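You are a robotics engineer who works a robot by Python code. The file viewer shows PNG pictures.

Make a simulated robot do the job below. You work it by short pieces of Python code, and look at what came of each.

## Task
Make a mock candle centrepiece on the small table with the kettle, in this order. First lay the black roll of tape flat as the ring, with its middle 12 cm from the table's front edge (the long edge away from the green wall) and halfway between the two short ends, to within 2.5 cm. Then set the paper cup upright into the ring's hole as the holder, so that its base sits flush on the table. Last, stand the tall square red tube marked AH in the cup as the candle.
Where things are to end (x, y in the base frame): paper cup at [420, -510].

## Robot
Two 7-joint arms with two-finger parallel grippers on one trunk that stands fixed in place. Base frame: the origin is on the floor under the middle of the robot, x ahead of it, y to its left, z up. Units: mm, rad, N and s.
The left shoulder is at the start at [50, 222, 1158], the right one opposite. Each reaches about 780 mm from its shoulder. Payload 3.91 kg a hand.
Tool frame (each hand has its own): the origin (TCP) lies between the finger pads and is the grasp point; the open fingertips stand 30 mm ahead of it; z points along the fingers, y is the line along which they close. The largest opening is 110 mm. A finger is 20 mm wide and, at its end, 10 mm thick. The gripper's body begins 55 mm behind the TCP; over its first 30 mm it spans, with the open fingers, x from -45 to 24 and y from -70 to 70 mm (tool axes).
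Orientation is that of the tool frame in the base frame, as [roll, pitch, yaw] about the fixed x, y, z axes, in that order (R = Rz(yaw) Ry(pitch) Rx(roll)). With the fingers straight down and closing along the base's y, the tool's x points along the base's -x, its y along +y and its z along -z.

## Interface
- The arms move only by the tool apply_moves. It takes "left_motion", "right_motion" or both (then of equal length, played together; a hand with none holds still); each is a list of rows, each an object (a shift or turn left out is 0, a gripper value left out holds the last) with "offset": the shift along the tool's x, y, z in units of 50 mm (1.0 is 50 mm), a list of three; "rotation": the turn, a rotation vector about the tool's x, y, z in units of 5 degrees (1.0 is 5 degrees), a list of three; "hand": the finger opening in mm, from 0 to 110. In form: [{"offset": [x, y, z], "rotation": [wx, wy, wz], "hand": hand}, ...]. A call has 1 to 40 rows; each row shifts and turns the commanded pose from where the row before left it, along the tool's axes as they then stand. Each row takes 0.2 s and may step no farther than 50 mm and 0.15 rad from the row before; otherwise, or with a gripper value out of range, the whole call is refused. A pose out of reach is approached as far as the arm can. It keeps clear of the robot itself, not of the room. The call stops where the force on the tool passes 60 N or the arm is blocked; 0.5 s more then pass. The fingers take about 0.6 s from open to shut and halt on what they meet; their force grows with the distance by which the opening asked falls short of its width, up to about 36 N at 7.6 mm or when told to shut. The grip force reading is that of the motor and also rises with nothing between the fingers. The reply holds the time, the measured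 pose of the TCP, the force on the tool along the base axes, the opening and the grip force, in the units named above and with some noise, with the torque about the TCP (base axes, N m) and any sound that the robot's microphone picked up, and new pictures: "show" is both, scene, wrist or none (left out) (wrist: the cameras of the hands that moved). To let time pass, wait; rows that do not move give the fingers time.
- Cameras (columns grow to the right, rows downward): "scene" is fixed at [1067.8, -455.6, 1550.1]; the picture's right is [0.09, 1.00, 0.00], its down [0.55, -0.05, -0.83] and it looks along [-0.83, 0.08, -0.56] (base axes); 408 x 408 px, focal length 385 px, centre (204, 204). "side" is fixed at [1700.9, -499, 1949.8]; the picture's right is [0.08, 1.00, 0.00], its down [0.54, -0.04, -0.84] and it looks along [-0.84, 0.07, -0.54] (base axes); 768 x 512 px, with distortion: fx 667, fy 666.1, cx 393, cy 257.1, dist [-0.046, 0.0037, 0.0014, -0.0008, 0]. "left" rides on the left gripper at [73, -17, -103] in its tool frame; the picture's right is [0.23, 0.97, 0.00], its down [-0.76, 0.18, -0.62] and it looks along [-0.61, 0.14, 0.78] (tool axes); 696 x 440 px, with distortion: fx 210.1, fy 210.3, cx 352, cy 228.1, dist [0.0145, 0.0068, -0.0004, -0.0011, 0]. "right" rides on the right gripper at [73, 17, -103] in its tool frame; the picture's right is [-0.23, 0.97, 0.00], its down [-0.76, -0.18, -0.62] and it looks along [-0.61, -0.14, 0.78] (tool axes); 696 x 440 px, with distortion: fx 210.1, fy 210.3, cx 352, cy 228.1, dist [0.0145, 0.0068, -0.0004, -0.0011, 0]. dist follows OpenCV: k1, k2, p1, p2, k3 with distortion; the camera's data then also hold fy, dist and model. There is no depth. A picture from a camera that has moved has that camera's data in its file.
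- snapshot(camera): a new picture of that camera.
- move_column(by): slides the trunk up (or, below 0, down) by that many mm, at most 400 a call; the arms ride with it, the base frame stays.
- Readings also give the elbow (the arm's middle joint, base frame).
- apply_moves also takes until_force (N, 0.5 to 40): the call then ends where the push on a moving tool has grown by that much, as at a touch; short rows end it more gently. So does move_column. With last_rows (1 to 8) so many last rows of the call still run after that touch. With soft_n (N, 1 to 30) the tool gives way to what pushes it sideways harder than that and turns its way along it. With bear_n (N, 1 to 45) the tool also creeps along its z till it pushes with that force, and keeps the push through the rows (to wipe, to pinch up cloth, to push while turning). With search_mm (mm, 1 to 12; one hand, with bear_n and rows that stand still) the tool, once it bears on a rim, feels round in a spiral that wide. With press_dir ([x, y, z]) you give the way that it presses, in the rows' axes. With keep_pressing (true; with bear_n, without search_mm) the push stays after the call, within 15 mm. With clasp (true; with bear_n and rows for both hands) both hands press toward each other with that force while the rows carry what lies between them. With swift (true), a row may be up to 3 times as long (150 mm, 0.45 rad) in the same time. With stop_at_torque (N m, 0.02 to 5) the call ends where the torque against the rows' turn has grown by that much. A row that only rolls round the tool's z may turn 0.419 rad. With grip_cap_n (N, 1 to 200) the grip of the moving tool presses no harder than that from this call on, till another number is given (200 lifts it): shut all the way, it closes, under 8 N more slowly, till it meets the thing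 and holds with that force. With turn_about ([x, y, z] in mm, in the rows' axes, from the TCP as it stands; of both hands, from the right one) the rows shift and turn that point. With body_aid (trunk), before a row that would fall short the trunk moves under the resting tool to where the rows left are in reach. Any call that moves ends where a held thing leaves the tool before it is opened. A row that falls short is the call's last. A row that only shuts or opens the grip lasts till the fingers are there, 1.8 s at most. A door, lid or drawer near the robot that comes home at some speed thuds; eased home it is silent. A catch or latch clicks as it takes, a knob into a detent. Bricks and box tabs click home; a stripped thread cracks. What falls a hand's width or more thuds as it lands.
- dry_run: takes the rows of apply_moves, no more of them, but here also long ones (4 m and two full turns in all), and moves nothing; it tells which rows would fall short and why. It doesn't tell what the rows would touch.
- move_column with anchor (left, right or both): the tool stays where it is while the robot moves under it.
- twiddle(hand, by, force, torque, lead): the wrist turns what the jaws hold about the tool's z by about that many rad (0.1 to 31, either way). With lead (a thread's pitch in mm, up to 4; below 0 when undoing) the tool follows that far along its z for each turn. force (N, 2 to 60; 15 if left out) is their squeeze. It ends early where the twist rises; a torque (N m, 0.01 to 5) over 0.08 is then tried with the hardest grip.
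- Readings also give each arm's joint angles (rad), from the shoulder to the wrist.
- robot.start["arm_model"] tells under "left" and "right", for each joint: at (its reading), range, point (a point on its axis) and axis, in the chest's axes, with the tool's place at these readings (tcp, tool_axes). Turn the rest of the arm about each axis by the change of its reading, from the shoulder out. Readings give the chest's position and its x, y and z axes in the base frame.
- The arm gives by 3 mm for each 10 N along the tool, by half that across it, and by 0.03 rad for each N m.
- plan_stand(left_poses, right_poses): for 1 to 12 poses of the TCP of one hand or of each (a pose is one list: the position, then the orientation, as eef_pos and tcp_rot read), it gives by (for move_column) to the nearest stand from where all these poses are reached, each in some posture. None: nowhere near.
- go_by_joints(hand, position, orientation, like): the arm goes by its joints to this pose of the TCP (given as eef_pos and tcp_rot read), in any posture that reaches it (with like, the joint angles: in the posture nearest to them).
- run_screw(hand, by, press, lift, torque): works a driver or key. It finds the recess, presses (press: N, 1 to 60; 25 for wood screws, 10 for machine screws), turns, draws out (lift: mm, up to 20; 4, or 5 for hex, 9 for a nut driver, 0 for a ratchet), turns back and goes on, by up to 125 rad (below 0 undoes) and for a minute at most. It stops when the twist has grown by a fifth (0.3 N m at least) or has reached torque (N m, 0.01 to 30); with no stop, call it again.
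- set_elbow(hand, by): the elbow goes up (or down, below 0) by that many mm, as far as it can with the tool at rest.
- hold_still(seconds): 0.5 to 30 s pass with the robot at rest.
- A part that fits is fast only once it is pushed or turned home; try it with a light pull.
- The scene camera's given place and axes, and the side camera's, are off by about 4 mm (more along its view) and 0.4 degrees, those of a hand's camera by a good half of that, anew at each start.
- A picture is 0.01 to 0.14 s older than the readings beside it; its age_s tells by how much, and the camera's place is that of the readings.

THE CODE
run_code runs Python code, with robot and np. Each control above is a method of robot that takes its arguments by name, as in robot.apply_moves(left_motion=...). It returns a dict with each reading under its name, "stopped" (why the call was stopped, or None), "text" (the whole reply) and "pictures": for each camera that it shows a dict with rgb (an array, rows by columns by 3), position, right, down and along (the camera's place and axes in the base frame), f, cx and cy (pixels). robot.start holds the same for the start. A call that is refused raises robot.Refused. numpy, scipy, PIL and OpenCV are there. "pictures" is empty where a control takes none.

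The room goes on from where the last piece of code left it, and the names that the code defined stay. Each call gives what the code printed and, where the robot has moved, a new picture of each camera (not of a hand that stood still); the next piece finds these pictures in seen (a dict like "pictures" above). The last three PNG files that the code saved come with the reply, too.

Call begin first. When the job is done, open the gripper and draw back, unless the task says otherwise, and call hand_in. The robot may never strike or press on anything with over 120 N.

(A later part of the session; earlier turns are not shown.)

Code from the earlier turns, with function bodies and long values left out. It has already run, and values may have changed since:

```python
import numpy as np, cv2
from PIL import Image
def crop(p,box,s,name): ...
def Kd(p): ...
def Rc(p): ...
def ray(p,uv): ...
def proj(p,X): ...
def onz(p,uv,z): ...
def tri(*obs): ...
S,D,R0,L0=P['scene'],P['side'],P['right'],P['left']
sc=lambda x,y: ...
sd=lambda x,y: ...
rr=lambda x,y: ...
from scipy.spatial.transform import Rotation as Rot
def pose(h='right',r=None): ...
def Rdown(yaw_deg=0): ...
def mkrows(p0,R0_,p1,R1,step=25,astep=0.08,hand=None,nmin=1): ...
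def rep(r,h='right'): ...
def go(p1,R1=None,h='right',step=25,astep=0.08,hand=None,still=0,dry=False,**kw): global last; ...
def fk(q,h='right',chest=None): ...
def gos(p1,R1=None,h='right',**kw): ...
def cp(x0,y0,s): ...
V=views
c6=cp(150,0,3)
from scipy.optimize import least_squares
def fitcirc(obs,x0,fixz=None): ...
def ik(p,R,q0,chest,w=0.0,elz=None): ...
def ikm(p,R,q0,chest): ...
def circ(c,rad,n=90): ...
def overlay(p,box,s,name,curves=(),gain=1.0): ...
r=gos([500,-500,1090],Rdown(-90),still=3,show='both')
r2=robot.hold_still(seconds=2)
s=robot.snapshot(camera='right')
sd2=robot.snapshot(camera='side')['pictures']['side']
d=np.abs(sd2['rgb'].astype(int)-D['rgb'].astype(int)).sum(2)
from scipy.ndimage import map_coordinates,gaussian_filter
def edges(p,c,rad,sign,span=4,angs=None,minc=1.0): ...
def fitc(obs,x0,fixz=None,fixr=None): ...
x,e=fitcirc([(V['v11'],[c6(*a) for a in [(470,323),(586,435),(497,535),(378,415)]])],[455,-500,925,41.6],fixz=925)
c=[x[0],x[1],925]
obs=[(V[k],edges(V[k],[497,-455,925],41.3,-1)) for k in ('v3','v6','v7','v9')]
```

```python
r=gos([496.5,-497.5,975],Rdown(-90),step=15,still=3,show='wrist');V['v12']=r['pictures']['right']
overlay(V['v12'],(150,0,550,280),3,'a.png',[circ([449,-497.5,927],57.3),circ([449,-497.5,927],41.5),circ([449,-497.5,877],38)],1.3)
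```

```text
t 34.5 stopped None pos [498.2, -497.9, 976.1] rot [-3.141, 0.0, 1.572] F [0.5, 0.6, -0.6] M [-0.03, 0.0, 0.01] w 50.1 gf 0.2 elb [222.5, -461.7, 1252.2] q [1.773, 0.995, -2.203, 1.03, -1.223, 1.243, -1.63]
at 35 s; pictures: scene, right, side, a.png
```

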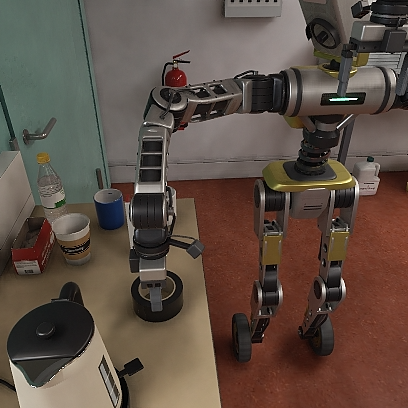

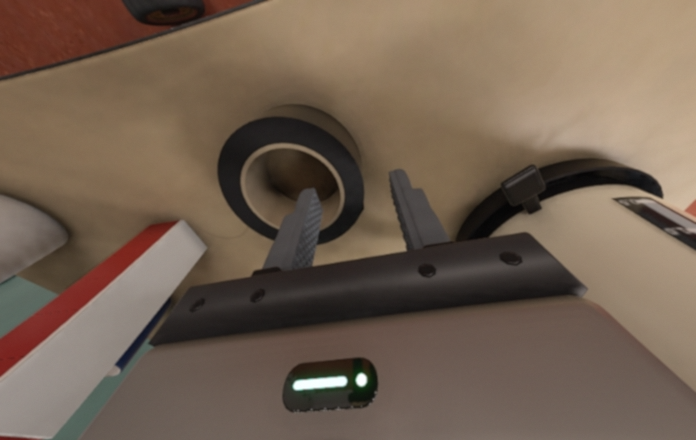

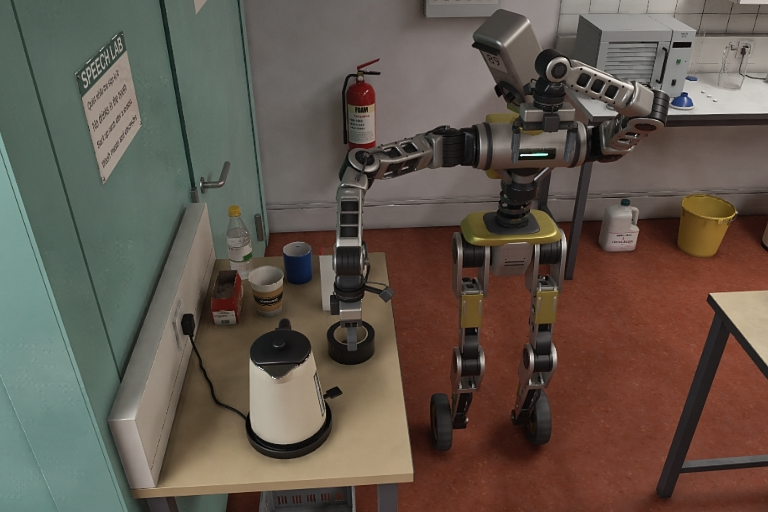

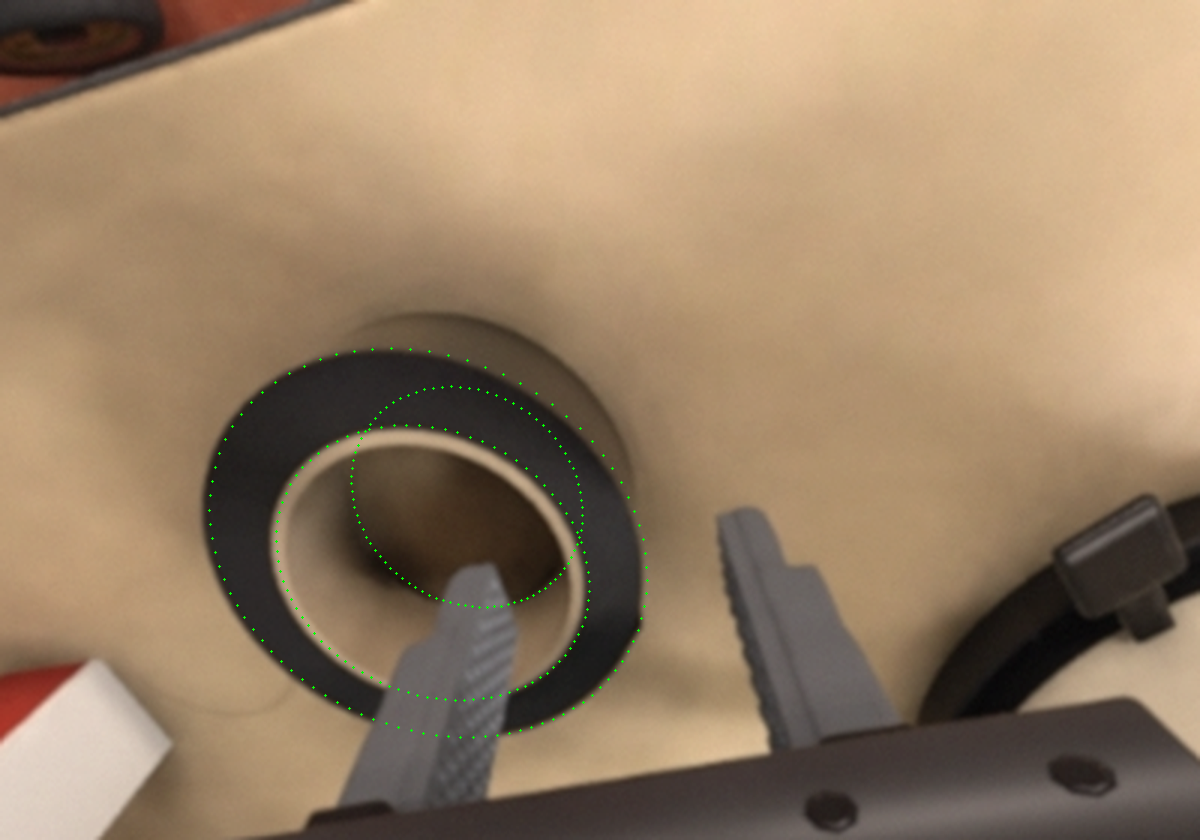

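```python
print(fitc([(V['v12'],edges(V['v12'],[448,-498,927],41.5,-1))],[448,-498,927,41.5],fixz=927))
r=gos([495,-498,920],Rdown(-90),step=8,still=2,until_force=5)
if not r['stopped']:
    r=robot.apply_moves(right_motion=[{'hand':32},{},{}],grip_cap_n=25);last=r;rep(r)
    r=robot.apply_moves(right_motion=[{'hand':0},{},{},{},{}],grip_cap_n=25,show='both');last=r;rep(r)
```

```text
(array([ 447.2, -498. ,  927. ,   41.6]), np.float64(0.05), 61)
t 37.4 stopped None pos [495.3, -497.5, 920.3] rot [-3.141, 0.0, 1.572] F [0.5, 0.7, 0.6] M [-0.03, 0.0, 0.0] w 50.1 gf 0.0 elb [236.6, -455.5, 1226.9] q [1.621, 0.96, -2.182, 0.972, -1.199, 1.127, -1.653]
t 38.4 stopped None pos [495.3, -497.6, 920.4] rot [-3.141, 0.0, 1.572] F [0.2, 0.7, 0.1] M [-0.01, -0.01, 0.0] w 32.1 gf 0.1 elb [236.6, -455.5, 1226.9] q [1.621, 0.962, -2.182, 0.972, -1.199, 1.127, -1.653]
t 40.4 stopped None pos [495.4, -497.6, 920.3] rot [3.141, 0.0, 1.574] F [-1.1, 0.7, 1.2] M [-0.13, -0.03, 0.02] w 20.8 gf 19.2 elb [236.6, -455.5, 1226.9] q [1.621, 0.962, -2.182, 0.972, -1.199, 1.127, -1.655]
at 40 s; pictures: scene, right, side
```

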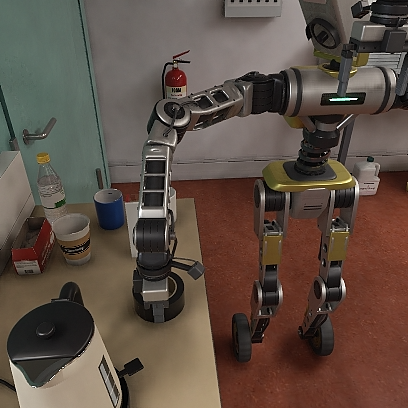

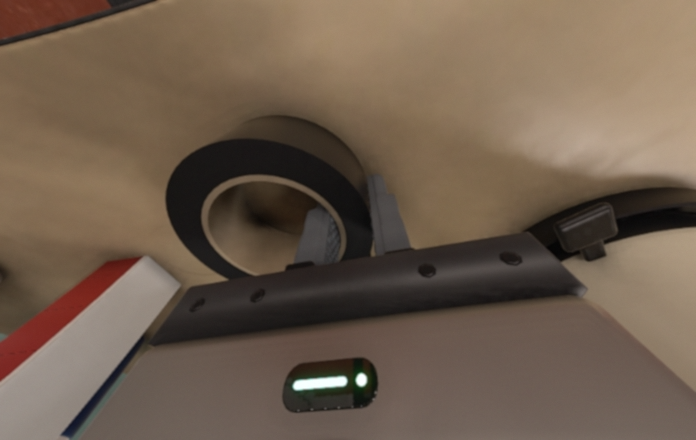

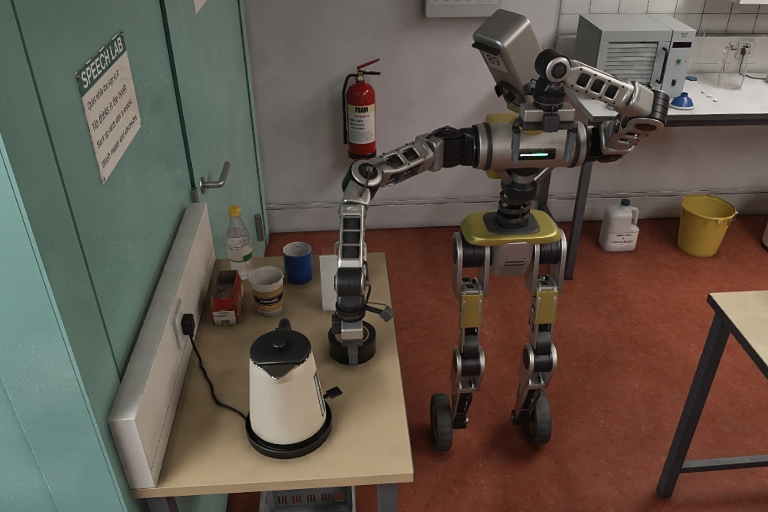

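```python
r=gos([495.3,-497.6,945],Rdown(-90),step=8,still=3);print(r.get('right_mean force'))
r=gos([467.6,-510,945],Rdown(-90),step=8,still=3,show='both');V['v13']=r['pictures']['right']
print(fitc([(V['v13'],edges(V['v13'],[420,-510,952],41.5,-1,angs=np.arange(20,250,5)))],[420,-510,952,41.5],fixr=41.6))
overlay(V['v13'],(150,50,550,330),3,'a.png',[circ([420,-510,952],57.3),circ([420,-510,952],41.5)],1.3)
```

```text
t 41.8 stopped None pos [494.7, -496.1, 945.5] rot [-3.139, 0.0, 1.563] F [-0.3, 0.4, -3.6] M [0.01, -0.1, 0.03] w 20.8 gf 19.9 elb [227.7, -460.9, 1240.8] q [1.686, 0.984, -2.18, 1.012, -1.225, 1.183, -1.623]
[-0.32, 0.21, -2.1]
t 43.3 stopped None pos [468.3, -510.2, 944.7] rot [-3.141, -0.001, 1.573] F [0.2, -0.5, -1.8] M [0.01, -0.12, 0.02] w 20.8 gf 20.1 elb [203.9, -479.6, 1243.6] q [1.728, 1.093, -2.194, 1.126, -1.279, 1.173, -1.62]
(array([ 421.1, -510.3,  951.4,   41.5]), np.float64(0.05), 46)
at 43 s; pictures: scene, right, side, a.png
```

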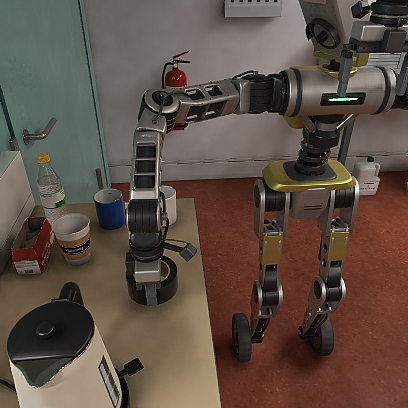

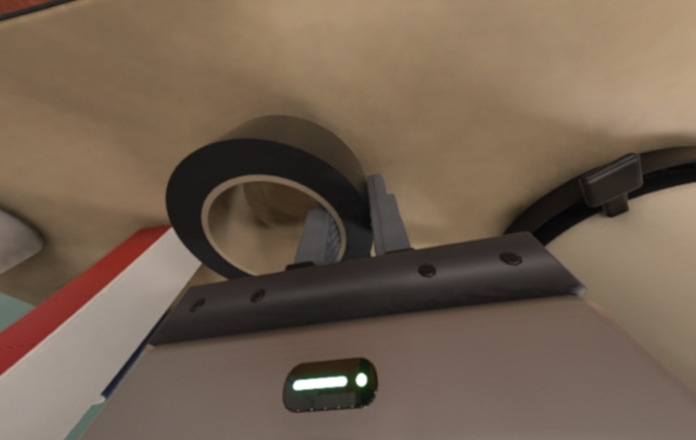

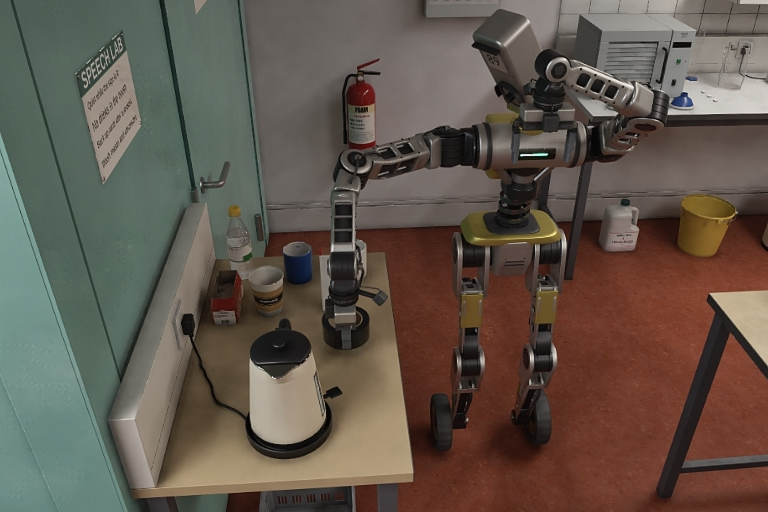

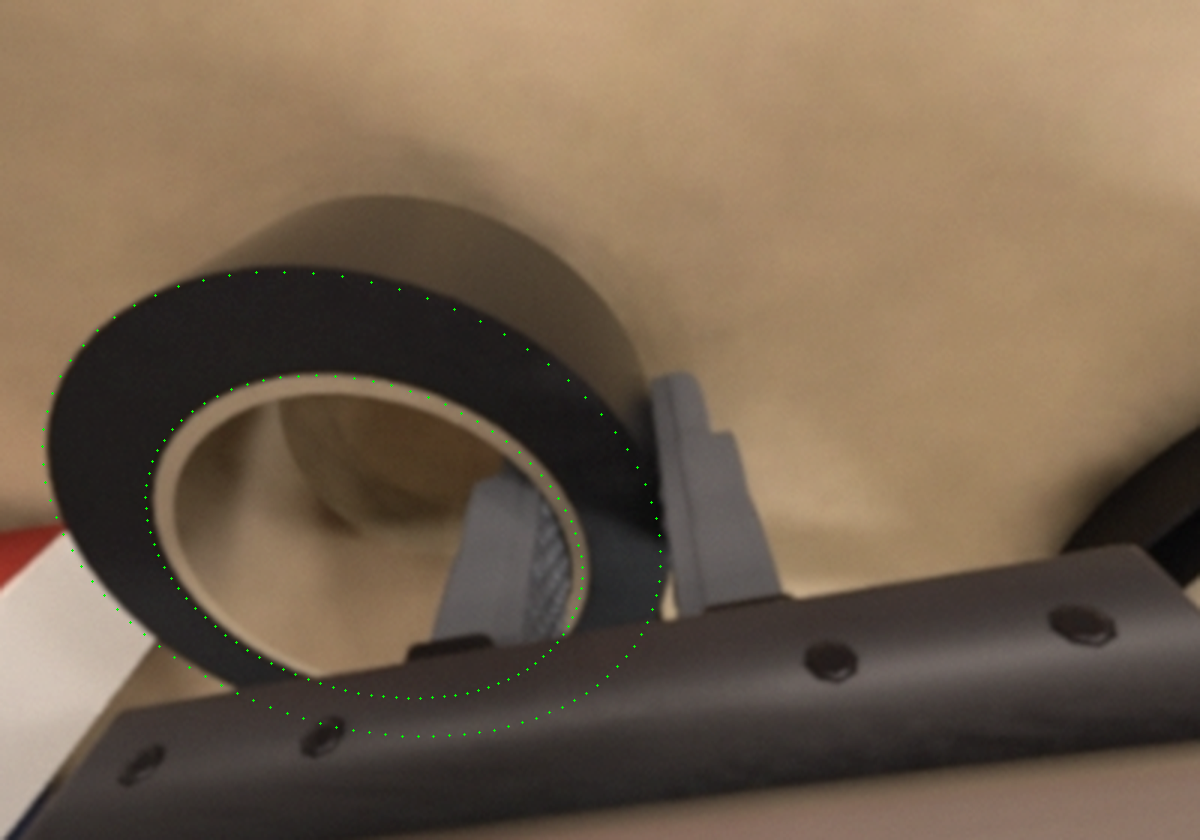

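```python
r=gos([467.3,-510,925],Rdown(-90),step=6,still=1)
r=gos([467.3,-510,917],Rdown(-90),step=1.5,still=2,until_force=3)
r=robot.hold_still(seconds=0.6);last=r;rep(r);print(r.get('right_mean force'))
```

```text
t 44.4 stopped None pos [467.3, -510.5, 926.0] rot [-3.141, -0.001, 1.573] F [-0.3, -0.5, -2.8] M [0.03, -0.13, 0.0] w 20.8 gf 19.7 elb [206.9, -478.6, 1234.5] q [1.67, 1.075, -2.189, 1.1, -1.265, 1.127, -1.632]
t 46.2 stopped stopped in row 7 (right hand): the force on the tool changed by as much as was asked; the commanded pose now lies on the row's line, as far along as the tool got pos [467.5, -510.4, 921.0] rot [-3.141, -0.001, 1.573] F [0.6, 0.7, -2.5] M [0.02, -0.12, 0.03] w 20.8 gf 19.9 elb [207.5, -475.1, 1228.0] q [1.655, 1.072, -2.183, 1.093, -1.264, 1.119, -1.635]
t 46.9 stopped None pos [467.7, -510.6, 920.9] rot [-3.141, -0.001, 1.573] F [-0.1, 0.3, -2.5] M [0.01, -0.13, 0.03] w 20.8 gf 20.2 elb [207.5, -475.1, 1228.0] q [1.655, 1.072, -2.183, 1.093, -1.264, 1.119, -1.635]
[-0.43, 0.0, -2.1]
at 47 s; pictures: scene, right, side
```

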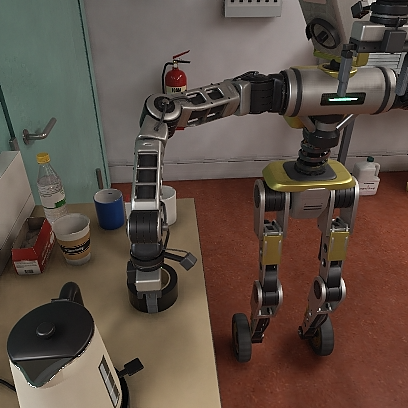

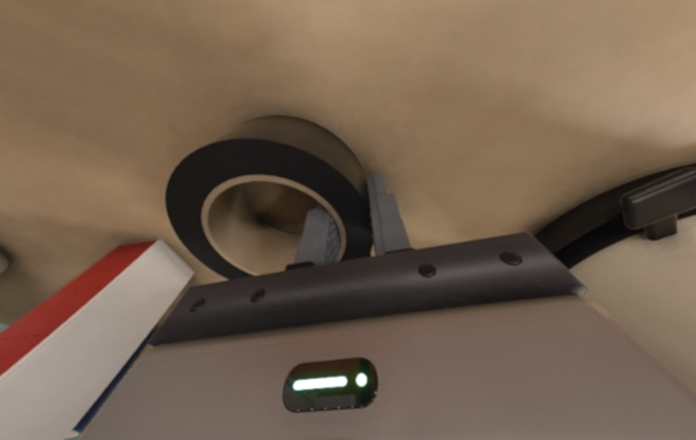

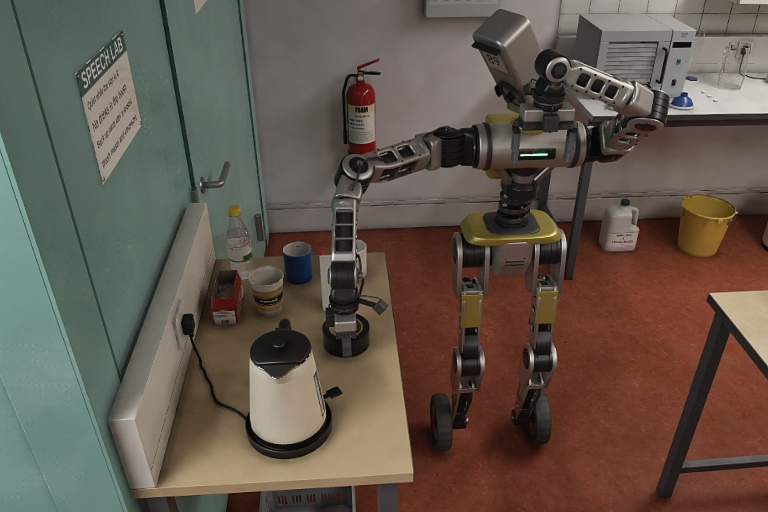

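```python
r=robot.apply_moves(right_motion=[{'offset':[0,0,1.0/50]},{},{},{}]);last=r;rep(r);print(r.get('right_mean force'))
r=robot.apply_moves(right_motion=[{'hand':30},{},{'hand':46},{},{}]);last=r;rep(r)
r=gos([467.5,-510.5,990],Rdown(-90),step=12,still=3,show='wrist');V['v14']=r['pictures']['right']
r=gos([425,-520,1130],Rdown(-90),step=20,still=3,show='wrist');V['v15']=r['pictures']['right']
for k in ('v14','v15'): print(fitc([(V[k],edges(V[k],[420,-510,927],41.5,-1))],[420,-510,927,41.5],fixz=927))
overlay(V['v15'],(150,0,550,280),3,'a.png',[circ([420,-510,927],57.3),circ([420,-510,927],41.5)],1.3)
```

```text
t 47.7 stopped None pos [467.2, -510.4, 920.9] rot [-3.141, -0.001, 1.573] F [0.4, 0.5, -0.1] M [0.07, -0.13, 0.04] w 20.8 gf 20.0 elb [207.5, -475.1, 1228.0] q [1.653, 1.072, -2.183, 1.094, -1.264, 1.117, -1.634]
[0.43, 0.5, -0.49]
t 49.3 stopped None pos [467.2, -511.8, 918.7] rot [-3.141, -0.001, 1.573] F [-0.2, -0.6, 0.1] M [0.04, 0.0, 0.03] w 45.4 gf 0.0 elb [207.5, -475.1, 1228.0] q [1.651, 1.072, -2.183, 1.093, -1.264, 1.115, -1.635]
t 51.2 stopped None pos [466.6, -509.7, 991.3] rot [-3.141, -0.001, 1.573] F [-0.3, -0.1, -0.5] M [0.01, 0.03, -0.01] w 45.4 gf 0.1 elb [188.2, -484.3, 1255.5] q [1.826, 1.134, -2.15, 1.18, -1.332, 1.295, -1.592]
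t 53.5 stopped None pos [425.3, -518.1, 1129.1] rot [3.14, 0.009, 1.565] F [-0.4, -0.6, 0.5] M [0.01, 0.04, 0.02] w 45.4 gf 0.1 elb [141.1, -500.6, 1278.0] q [2.147, 1.285, -2.025, 1.332, -1.452, 1.705, -1.545]
(array([ 421.3, -509.5,  927. ,   41.5]), np.float64(0.04), 58)
(array([ 421.5, -507.7,  927. ,   41.6]), np.float64(0.09), 64)
at 54 s; pictures: scene, right, side, a.png
```

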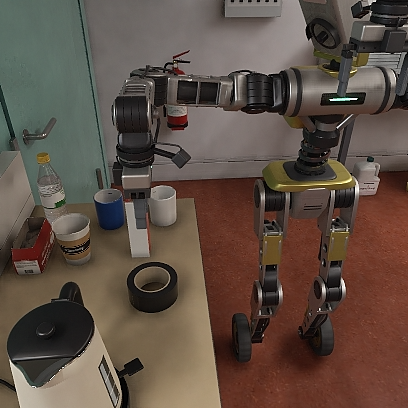

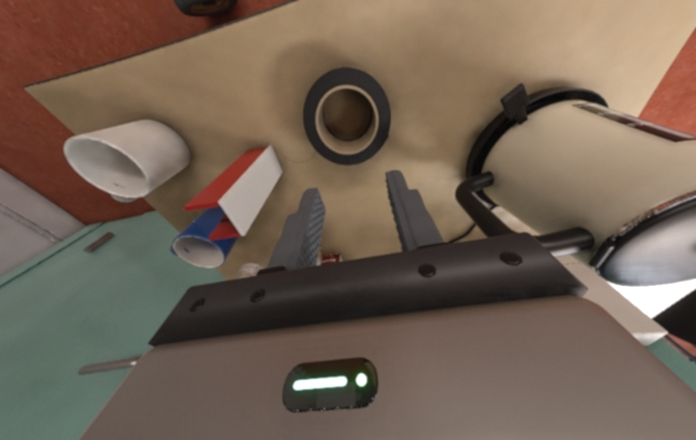

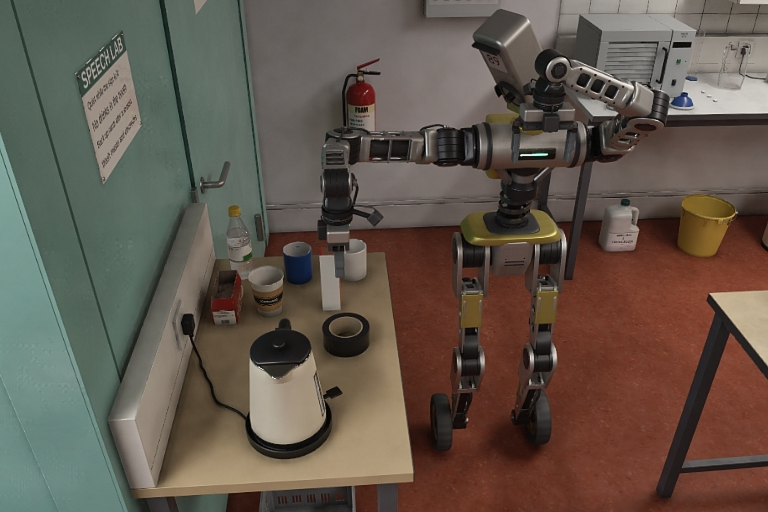

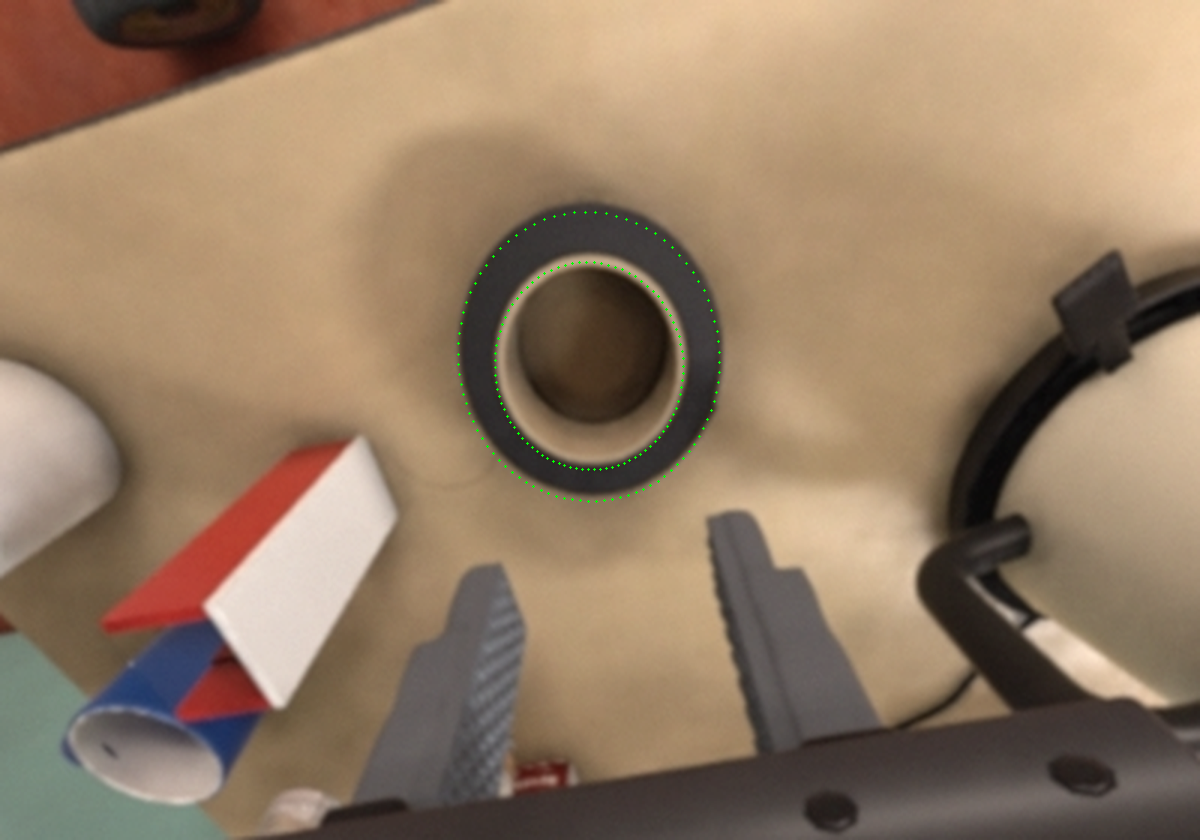

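```python
r=gos([340,-660,1130],Rdown(-90),hand=110,step=25,still=3,show='wrist');V['v16']=r['pictures']['right']
r=gos([277,-708,1110],Rdown(-90),step=20,still=3,show='wrist');V['v17']=r['pictures']['right']
overlay(V['v16'],(150,0,550,280),3,'a.png',[circ([277,-708,985],46.5),circ([277,-708,878],30)],1.3)
overlay(V['v17'],(230,50,480,280),4.5,'b.png',[circ([277,-708,985],46.5),circ([277,-708,878],30)],1.3)
```

```text
t 55.6 stopped None pos [339.0, -659.3, 1131.2] rot [3.137, -0.002, 1.572] F [0.3, 0.5, 0.5] M [-0.01, 0.01, 0.02] w 109.7 gf 0.1 elb [98.1, -518.4, 1254.6] q [2.19, 1.454, -1.948, 1.005, -1.637, 1.806, -2.042]
t 57.3 stopped None pos [277.5, -709.5, 1108.0] rot [-3.136, -0.004, 1.572] F [-0.9, 0.4, 0.3] M [0.01, -0.01, -0.02] w 109.7 gf 0.0 elb [71.1, -521.1, 1238.8] q [2.196, 1.564, -1.908, 0.911, -1.747, 1.806, -2.246]
at 57 s; pictures: scene, right, side, a.png, b.png
```

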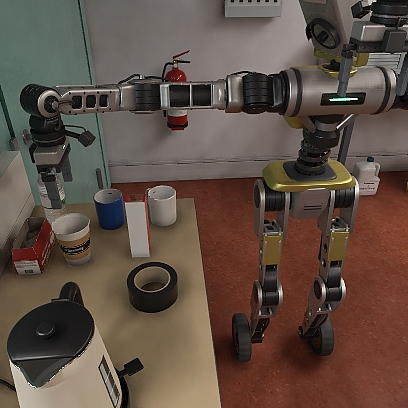

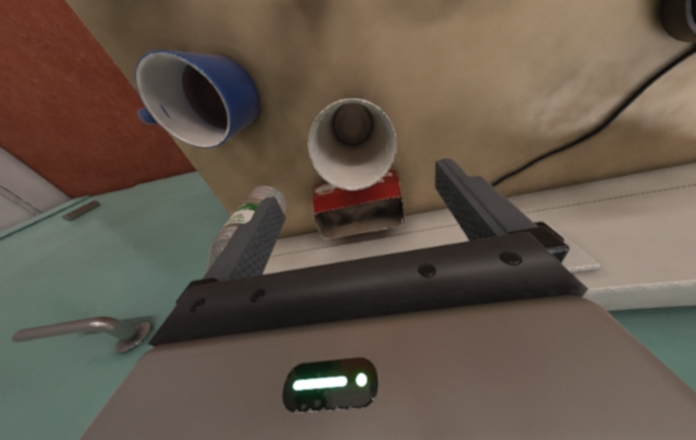

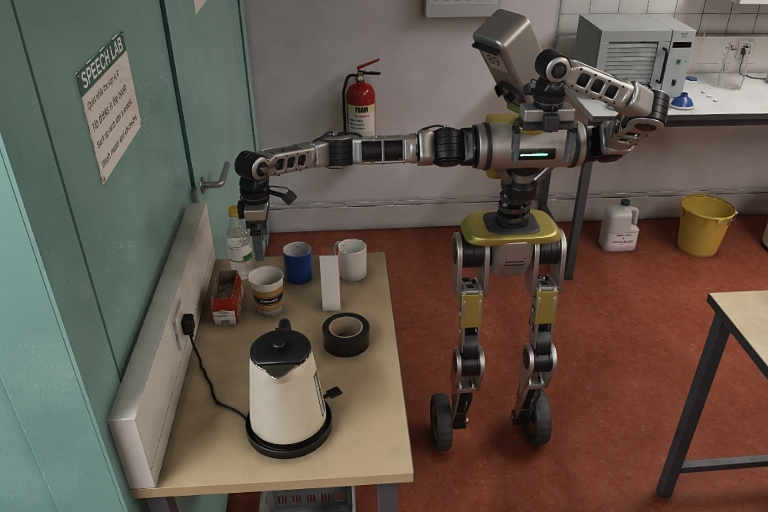

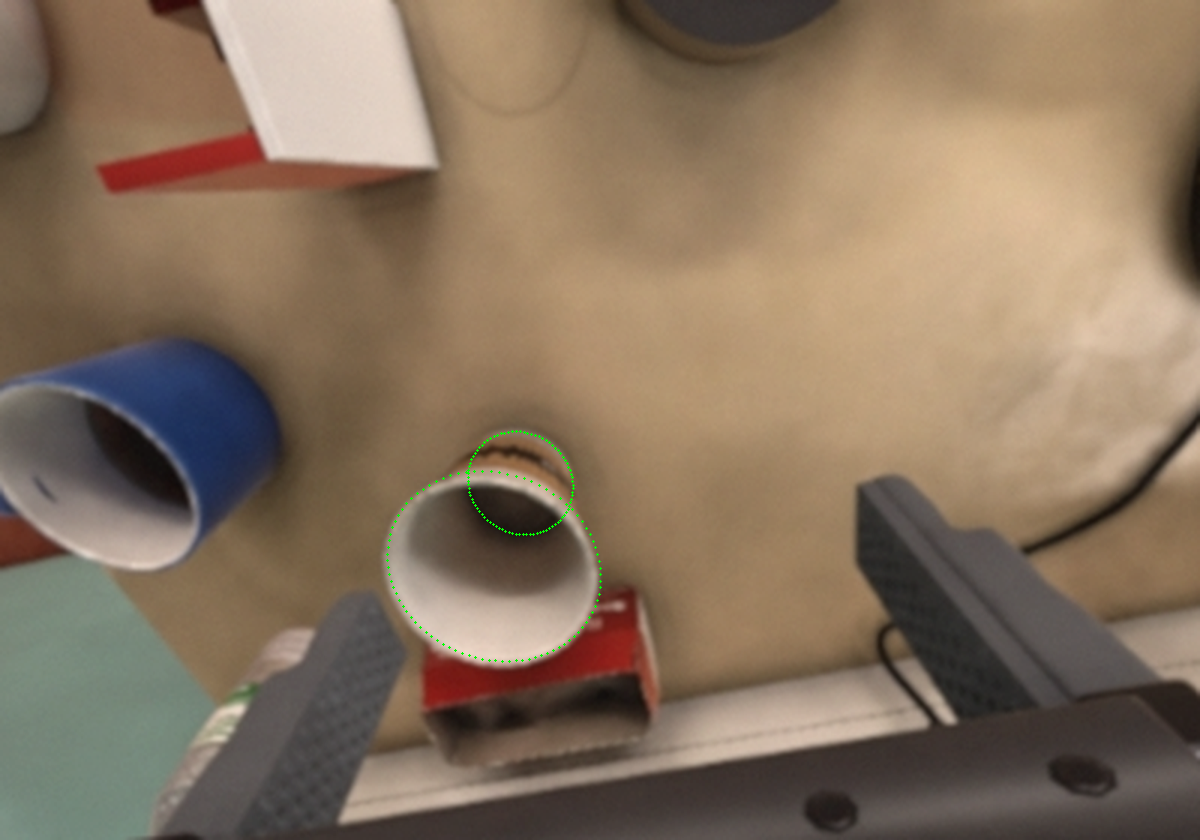

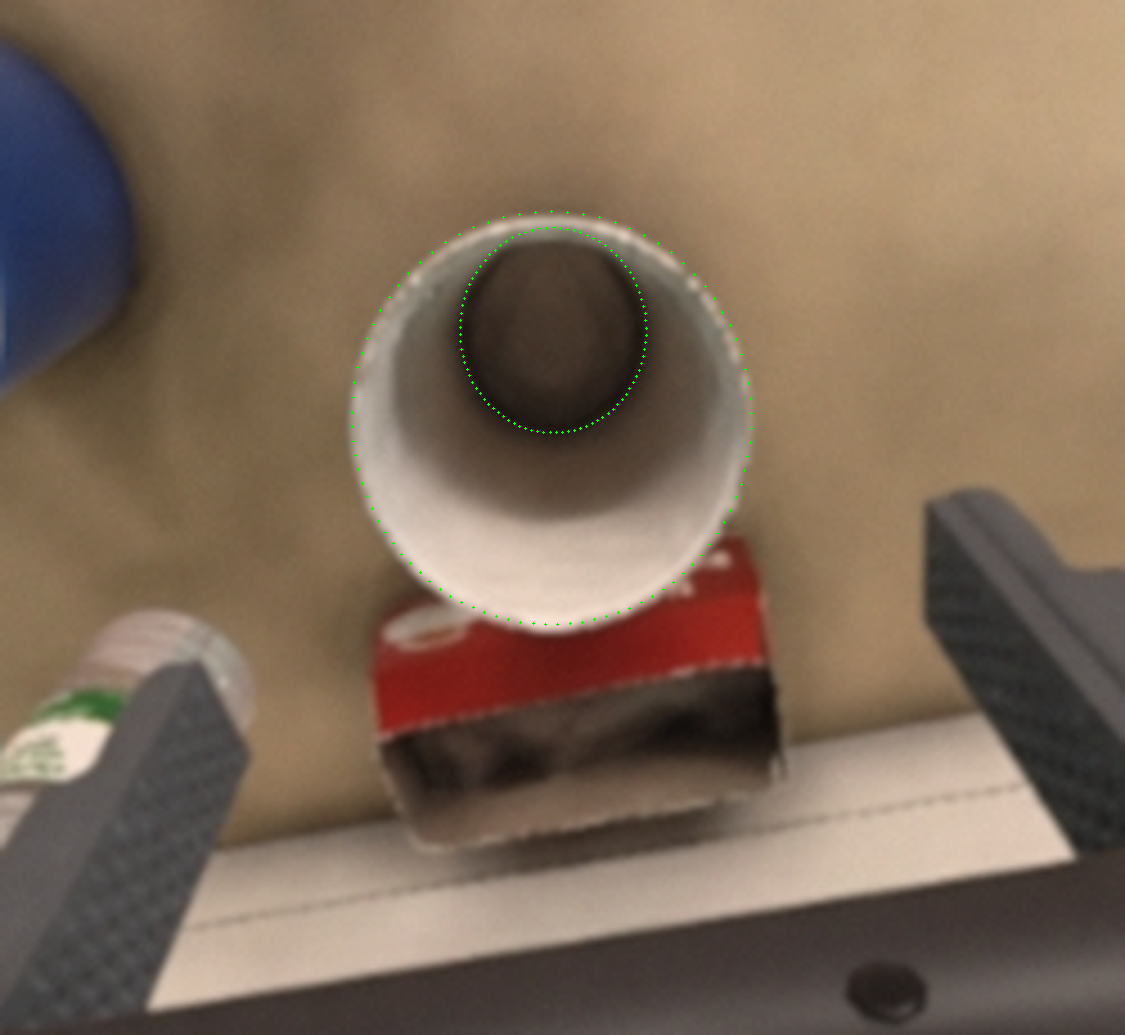

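```python
r=gos([276.5,-709,1035],Rdown(-90),step=12,still=3,show='wrist');V['v18']=r['pictures']['right']
c=[277,-709,985]
obs=[(V[k],edges(V[k],c,46.5,-1,span=3.5)) for k in ('v5','v16','v17','v18')]
x,e,n=fitc(obs,[*c,46.5]);print(x,e,n)
for o in obs: print(fitc([o],[*c,46.5],fixz=x[2]))
overlay(V['v18'],(230,50,480,280),4.5,'b.png',[circ(x[:3],x[3]),circ([x[0],x[1],878],30)],1.3)
```

```text
t 59.4 stopped None pos [274.9, -710.6, 1035.7] rot [-3.141, 0.004, 1.573] F [0.0, 0.7, 0.1] M [-0.04, -0.02, -0.01] w 109.7 gf 0.0 elb [56.9, -520.8, 1223.5] q [2.035, 1.618, -2.011, 0.972, -1.607, 1.576, -2.213]
[ 277.1 -706.9  990.6   45.6] 0.25 243
(array([ 277.1, -706.8,  985. ,   45.4]), np.float64(0.12), 64)
(array([ 277.1, -706.5,  985. ,   46.2]), np.float64(0.47), 63)
(array([ 277.2, -707.1,  985. ,   45.7]), np.float64(0.14), 64)
(array([ 277.2, -707. ,  985. ,   45.4]), np.float64(0.11), 64)
at 59 s; pictures: scene, right, side, b.png
```

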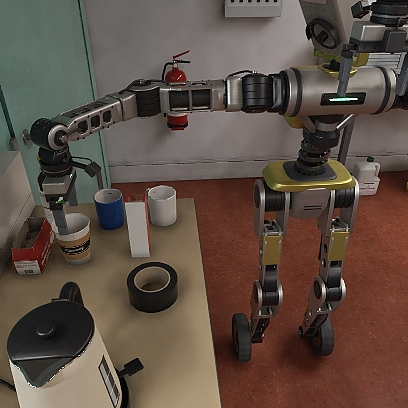

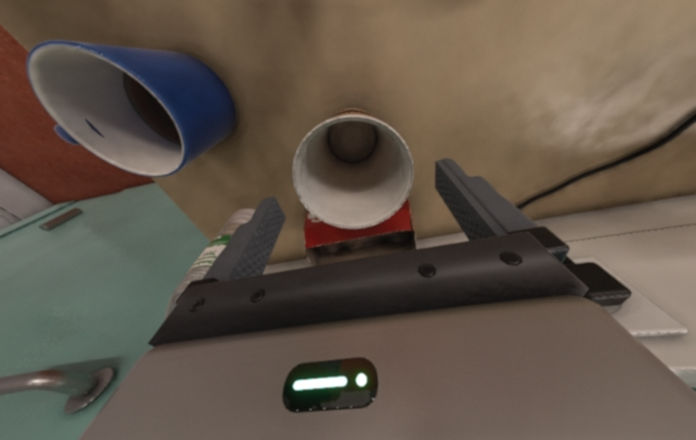

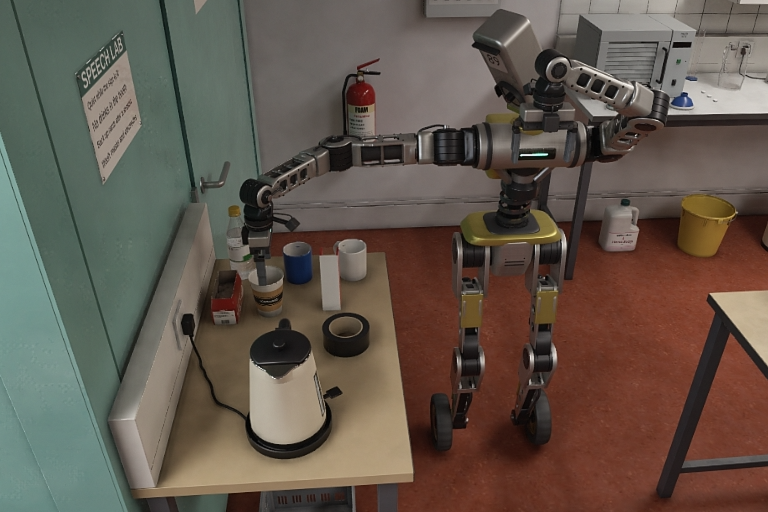

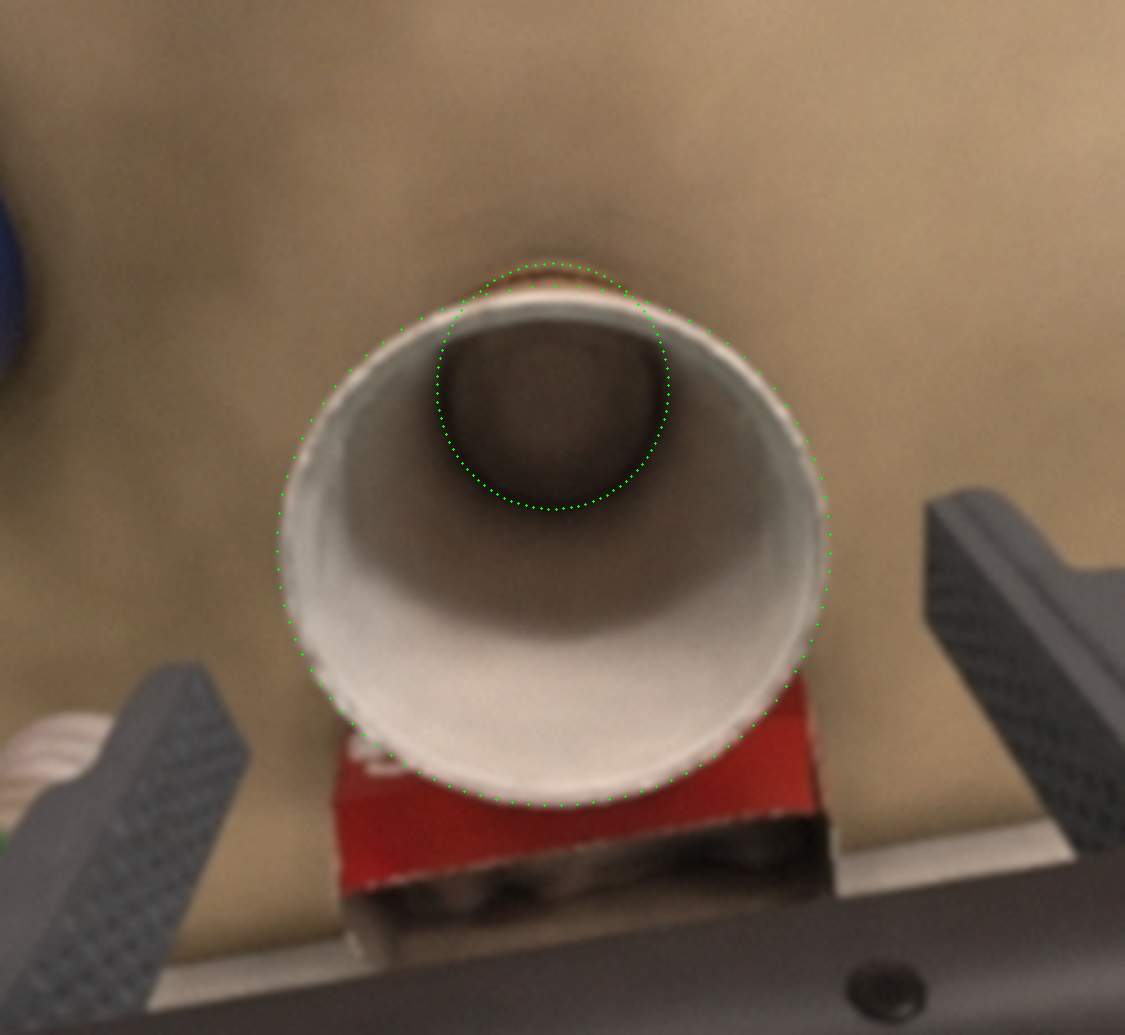

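```python
p_,R_=pose();cc=cp(230,50,4.5)
for uv in [(926,500),(926,615),(198,662),(250,755)]:
    o,v=ray(V['v18'],cc(*uv));o=R_.T@(o-p_);v=R_.T@v
    print('at z=30',o+v*(30-o[2])/v[2],' at |y|=54.85',o+v*(np.sign(v[1])*54.85-o[1])/v[1])
r=gos([277,-707.3,1025],Rdown(-90),step=8,still=2)
r=gos([277,-707.3,985],Rdown(-90),step=6,still=3,until_force=3,show='both');V['v19']=r['pictures']['right']
print(fitc([(V['v19'],edges(V['v19'],[277,-707,990],45.5,-1,span=3.5,angs=np.r_[20:160:4]))],[277,-707,990,45.5],fixz=990,fixr=45.5))
overlay(V['v19'],(200,70,510,300),3.8,'b.png',[circ([277.1,-707,990],45.5),circ([277.1,-707,878],30)],1.3)
```

```text
at z=30 [13.09 58.07 30.  ]  at |y|=54.85 [17.95 54.85 19.49]
at z=30 [-5.28 58.38 30.  ]  at |y|=54.85 [ 1.6  54.85 18.57]
at z=30 [ 12.27 -53.59  30.  ]  at |y|=54.85 [ 11.19 -54.85  32.31]
at z=30 [ -6.32 -53.2   30.  ]  at |y|=54.85 [ -8.18 -54.85  33.04]
t 60.3 stopped None pos [279.1, -706.7, 1024.3] rot [3.138, -0.003, 1.572] F [0.0, 0.0, 0.1] M [0.03, -0.03, 0.02] w 109.7 gf 0.1 elb [56.6, -521.0, 1224.1] q [2.011, 1.613, -2.033, 0.976, -1.571, 1.543, -2.206]
t 62.6 stopped None pos [277.8, -707.2, 988.2] rot [3.141, -0.002, 1.563] F [-0.1, -0.7, -0.1] M [0.02, 0.03, -0.03] w 109.7 gf 0.1 elb [60.5, -518.2, 1222.0] q [1.915, 1.599, -2.114, 0.958, -1.461, 1.405, -2.21]
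(array([ 277.5, -706.4,  990. ,   45.5]), np.float64(0.19), 39)
at 63 s; pictures: scene, right, side, b.png
```

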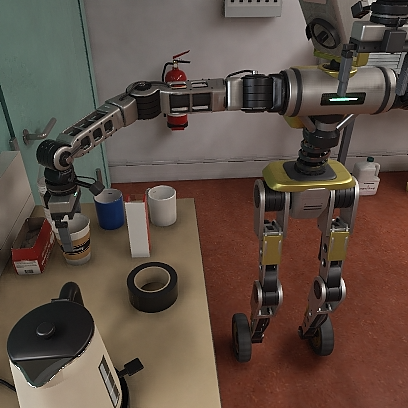

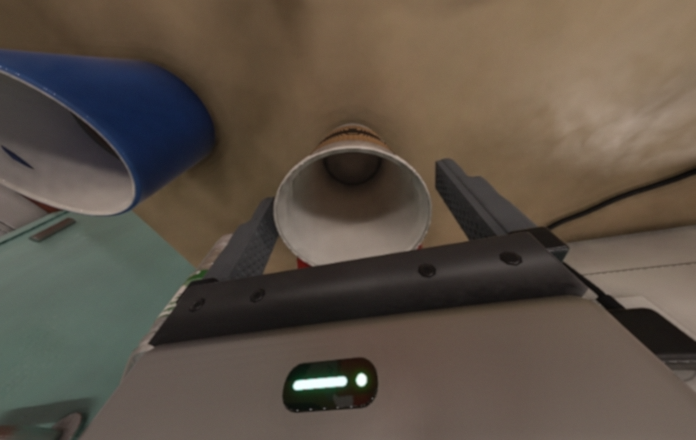

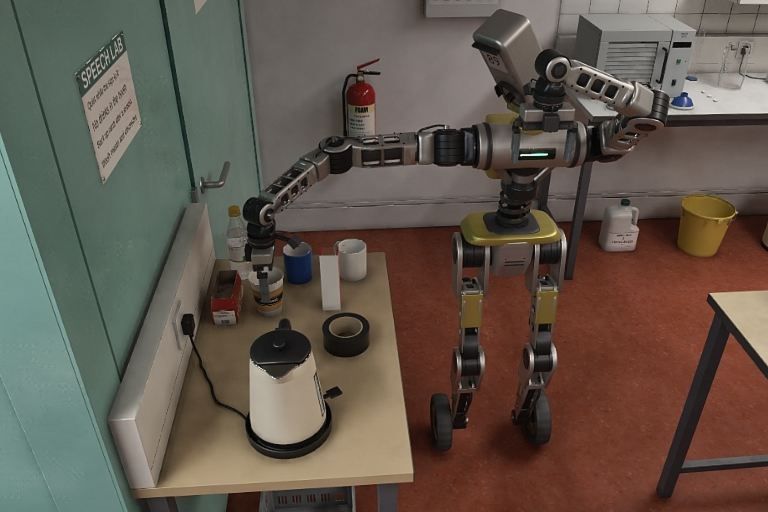

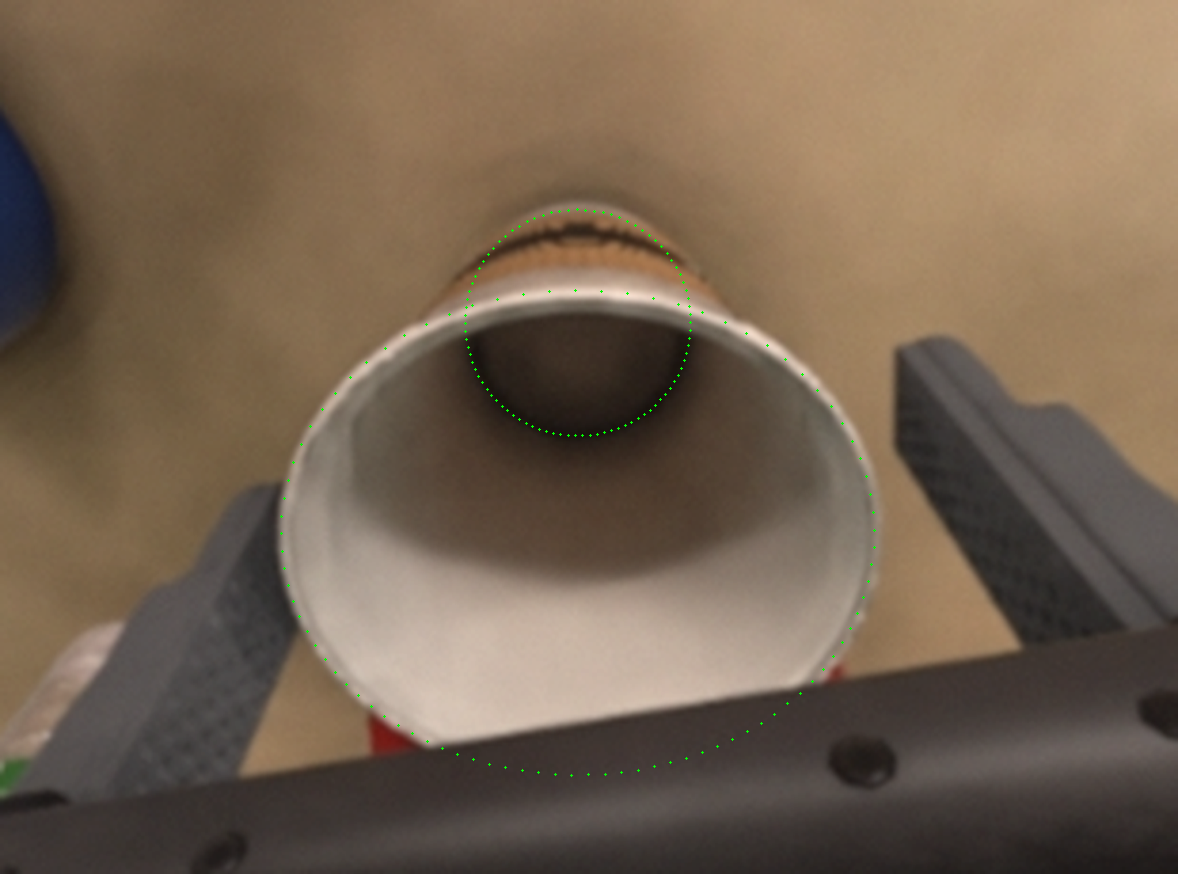

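```python
V['v0']=R0
def corr(p,d):
    q=dict(p);Rm=Rc(p)  # correction in camera axes
    q['position']=np.array(p['position'])+Rm.T@d[:3]
    Rn=(Rm.T@Rot.from_rotvec(d[3:]/1000).as_matrix()).T
    q['right'],q['down'],q['along']=Rn;return q
circs={'tapeA':([497,-456,927,41.5],-1,['v0','v1','v2','v3','v6','v7','v9']),
       'tapeB':([448.5,-497.5,927,41.5],-1,['v10','v11','v12']),
       'tapeC':([421,-509,927,41.5],-1,['v14','v15']),
       'cup':([276,-708,990,45.5],-1,['v1','v2','v5','v17','v18'])}
E={}
for n,(x,sg,ks) in circs.items():
    E[n]=[]
    for k in ks:
        c=list(x)
        for it in range(3):
            e=edges(V[k],c[:3],c[3],sg,span=7 if it==0 and k in('v0','v1','v2') else 3)
            xx,err,nn=fitc([(V[k],e)],c,fixz=x[2],fixr=x[3]);c=[xx[0],xx[1],x[2],x[3]]
        print(n,k,xx[:2],err,nn)
        E[n].append((k,np.array(e)))
```

```text
tapeA v0 [ 491.  -456.5] 1.19 64
tapeA v1 [ 492.3 -456.9] 1.31 64
tapeA v2 [ 491.7 -455.4] 0.42 50
tapeA v3 [ 496.6 -454.9] 0.14 64
tapeA v6 [ 496.1 -455.7] 0.06 64
tapeA v7 [ 497.2 -456. ] 0.06 64
tapeA v9 [ 498.2 -455.8] 0.43 57
tapeB v10 [ 448.7 -497.5] 0.12 64
tapeB v11 [ 448.8 -497.6] 0.12 64
tapeB v12 [ 447.2 -497.9] 0.05 58
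tapeC v14 [ 421.4 -509.4] 0.05 58
tapeC v15 [ 421.5 -507.7] 0.09 64
cup v1 [ 275.8 -710.5] 0.52 50
cup v2 [ 273.3 -707.8] 0.55 49
cup v5 [ 277.  -706.9] 0.14 64
cup v17 [ 277.1 -707.2] 0.28 64
cup v18 [ 277.1 -707.3] 0.11 64
at 63 s; pictures: none, as the robot has not moved
```

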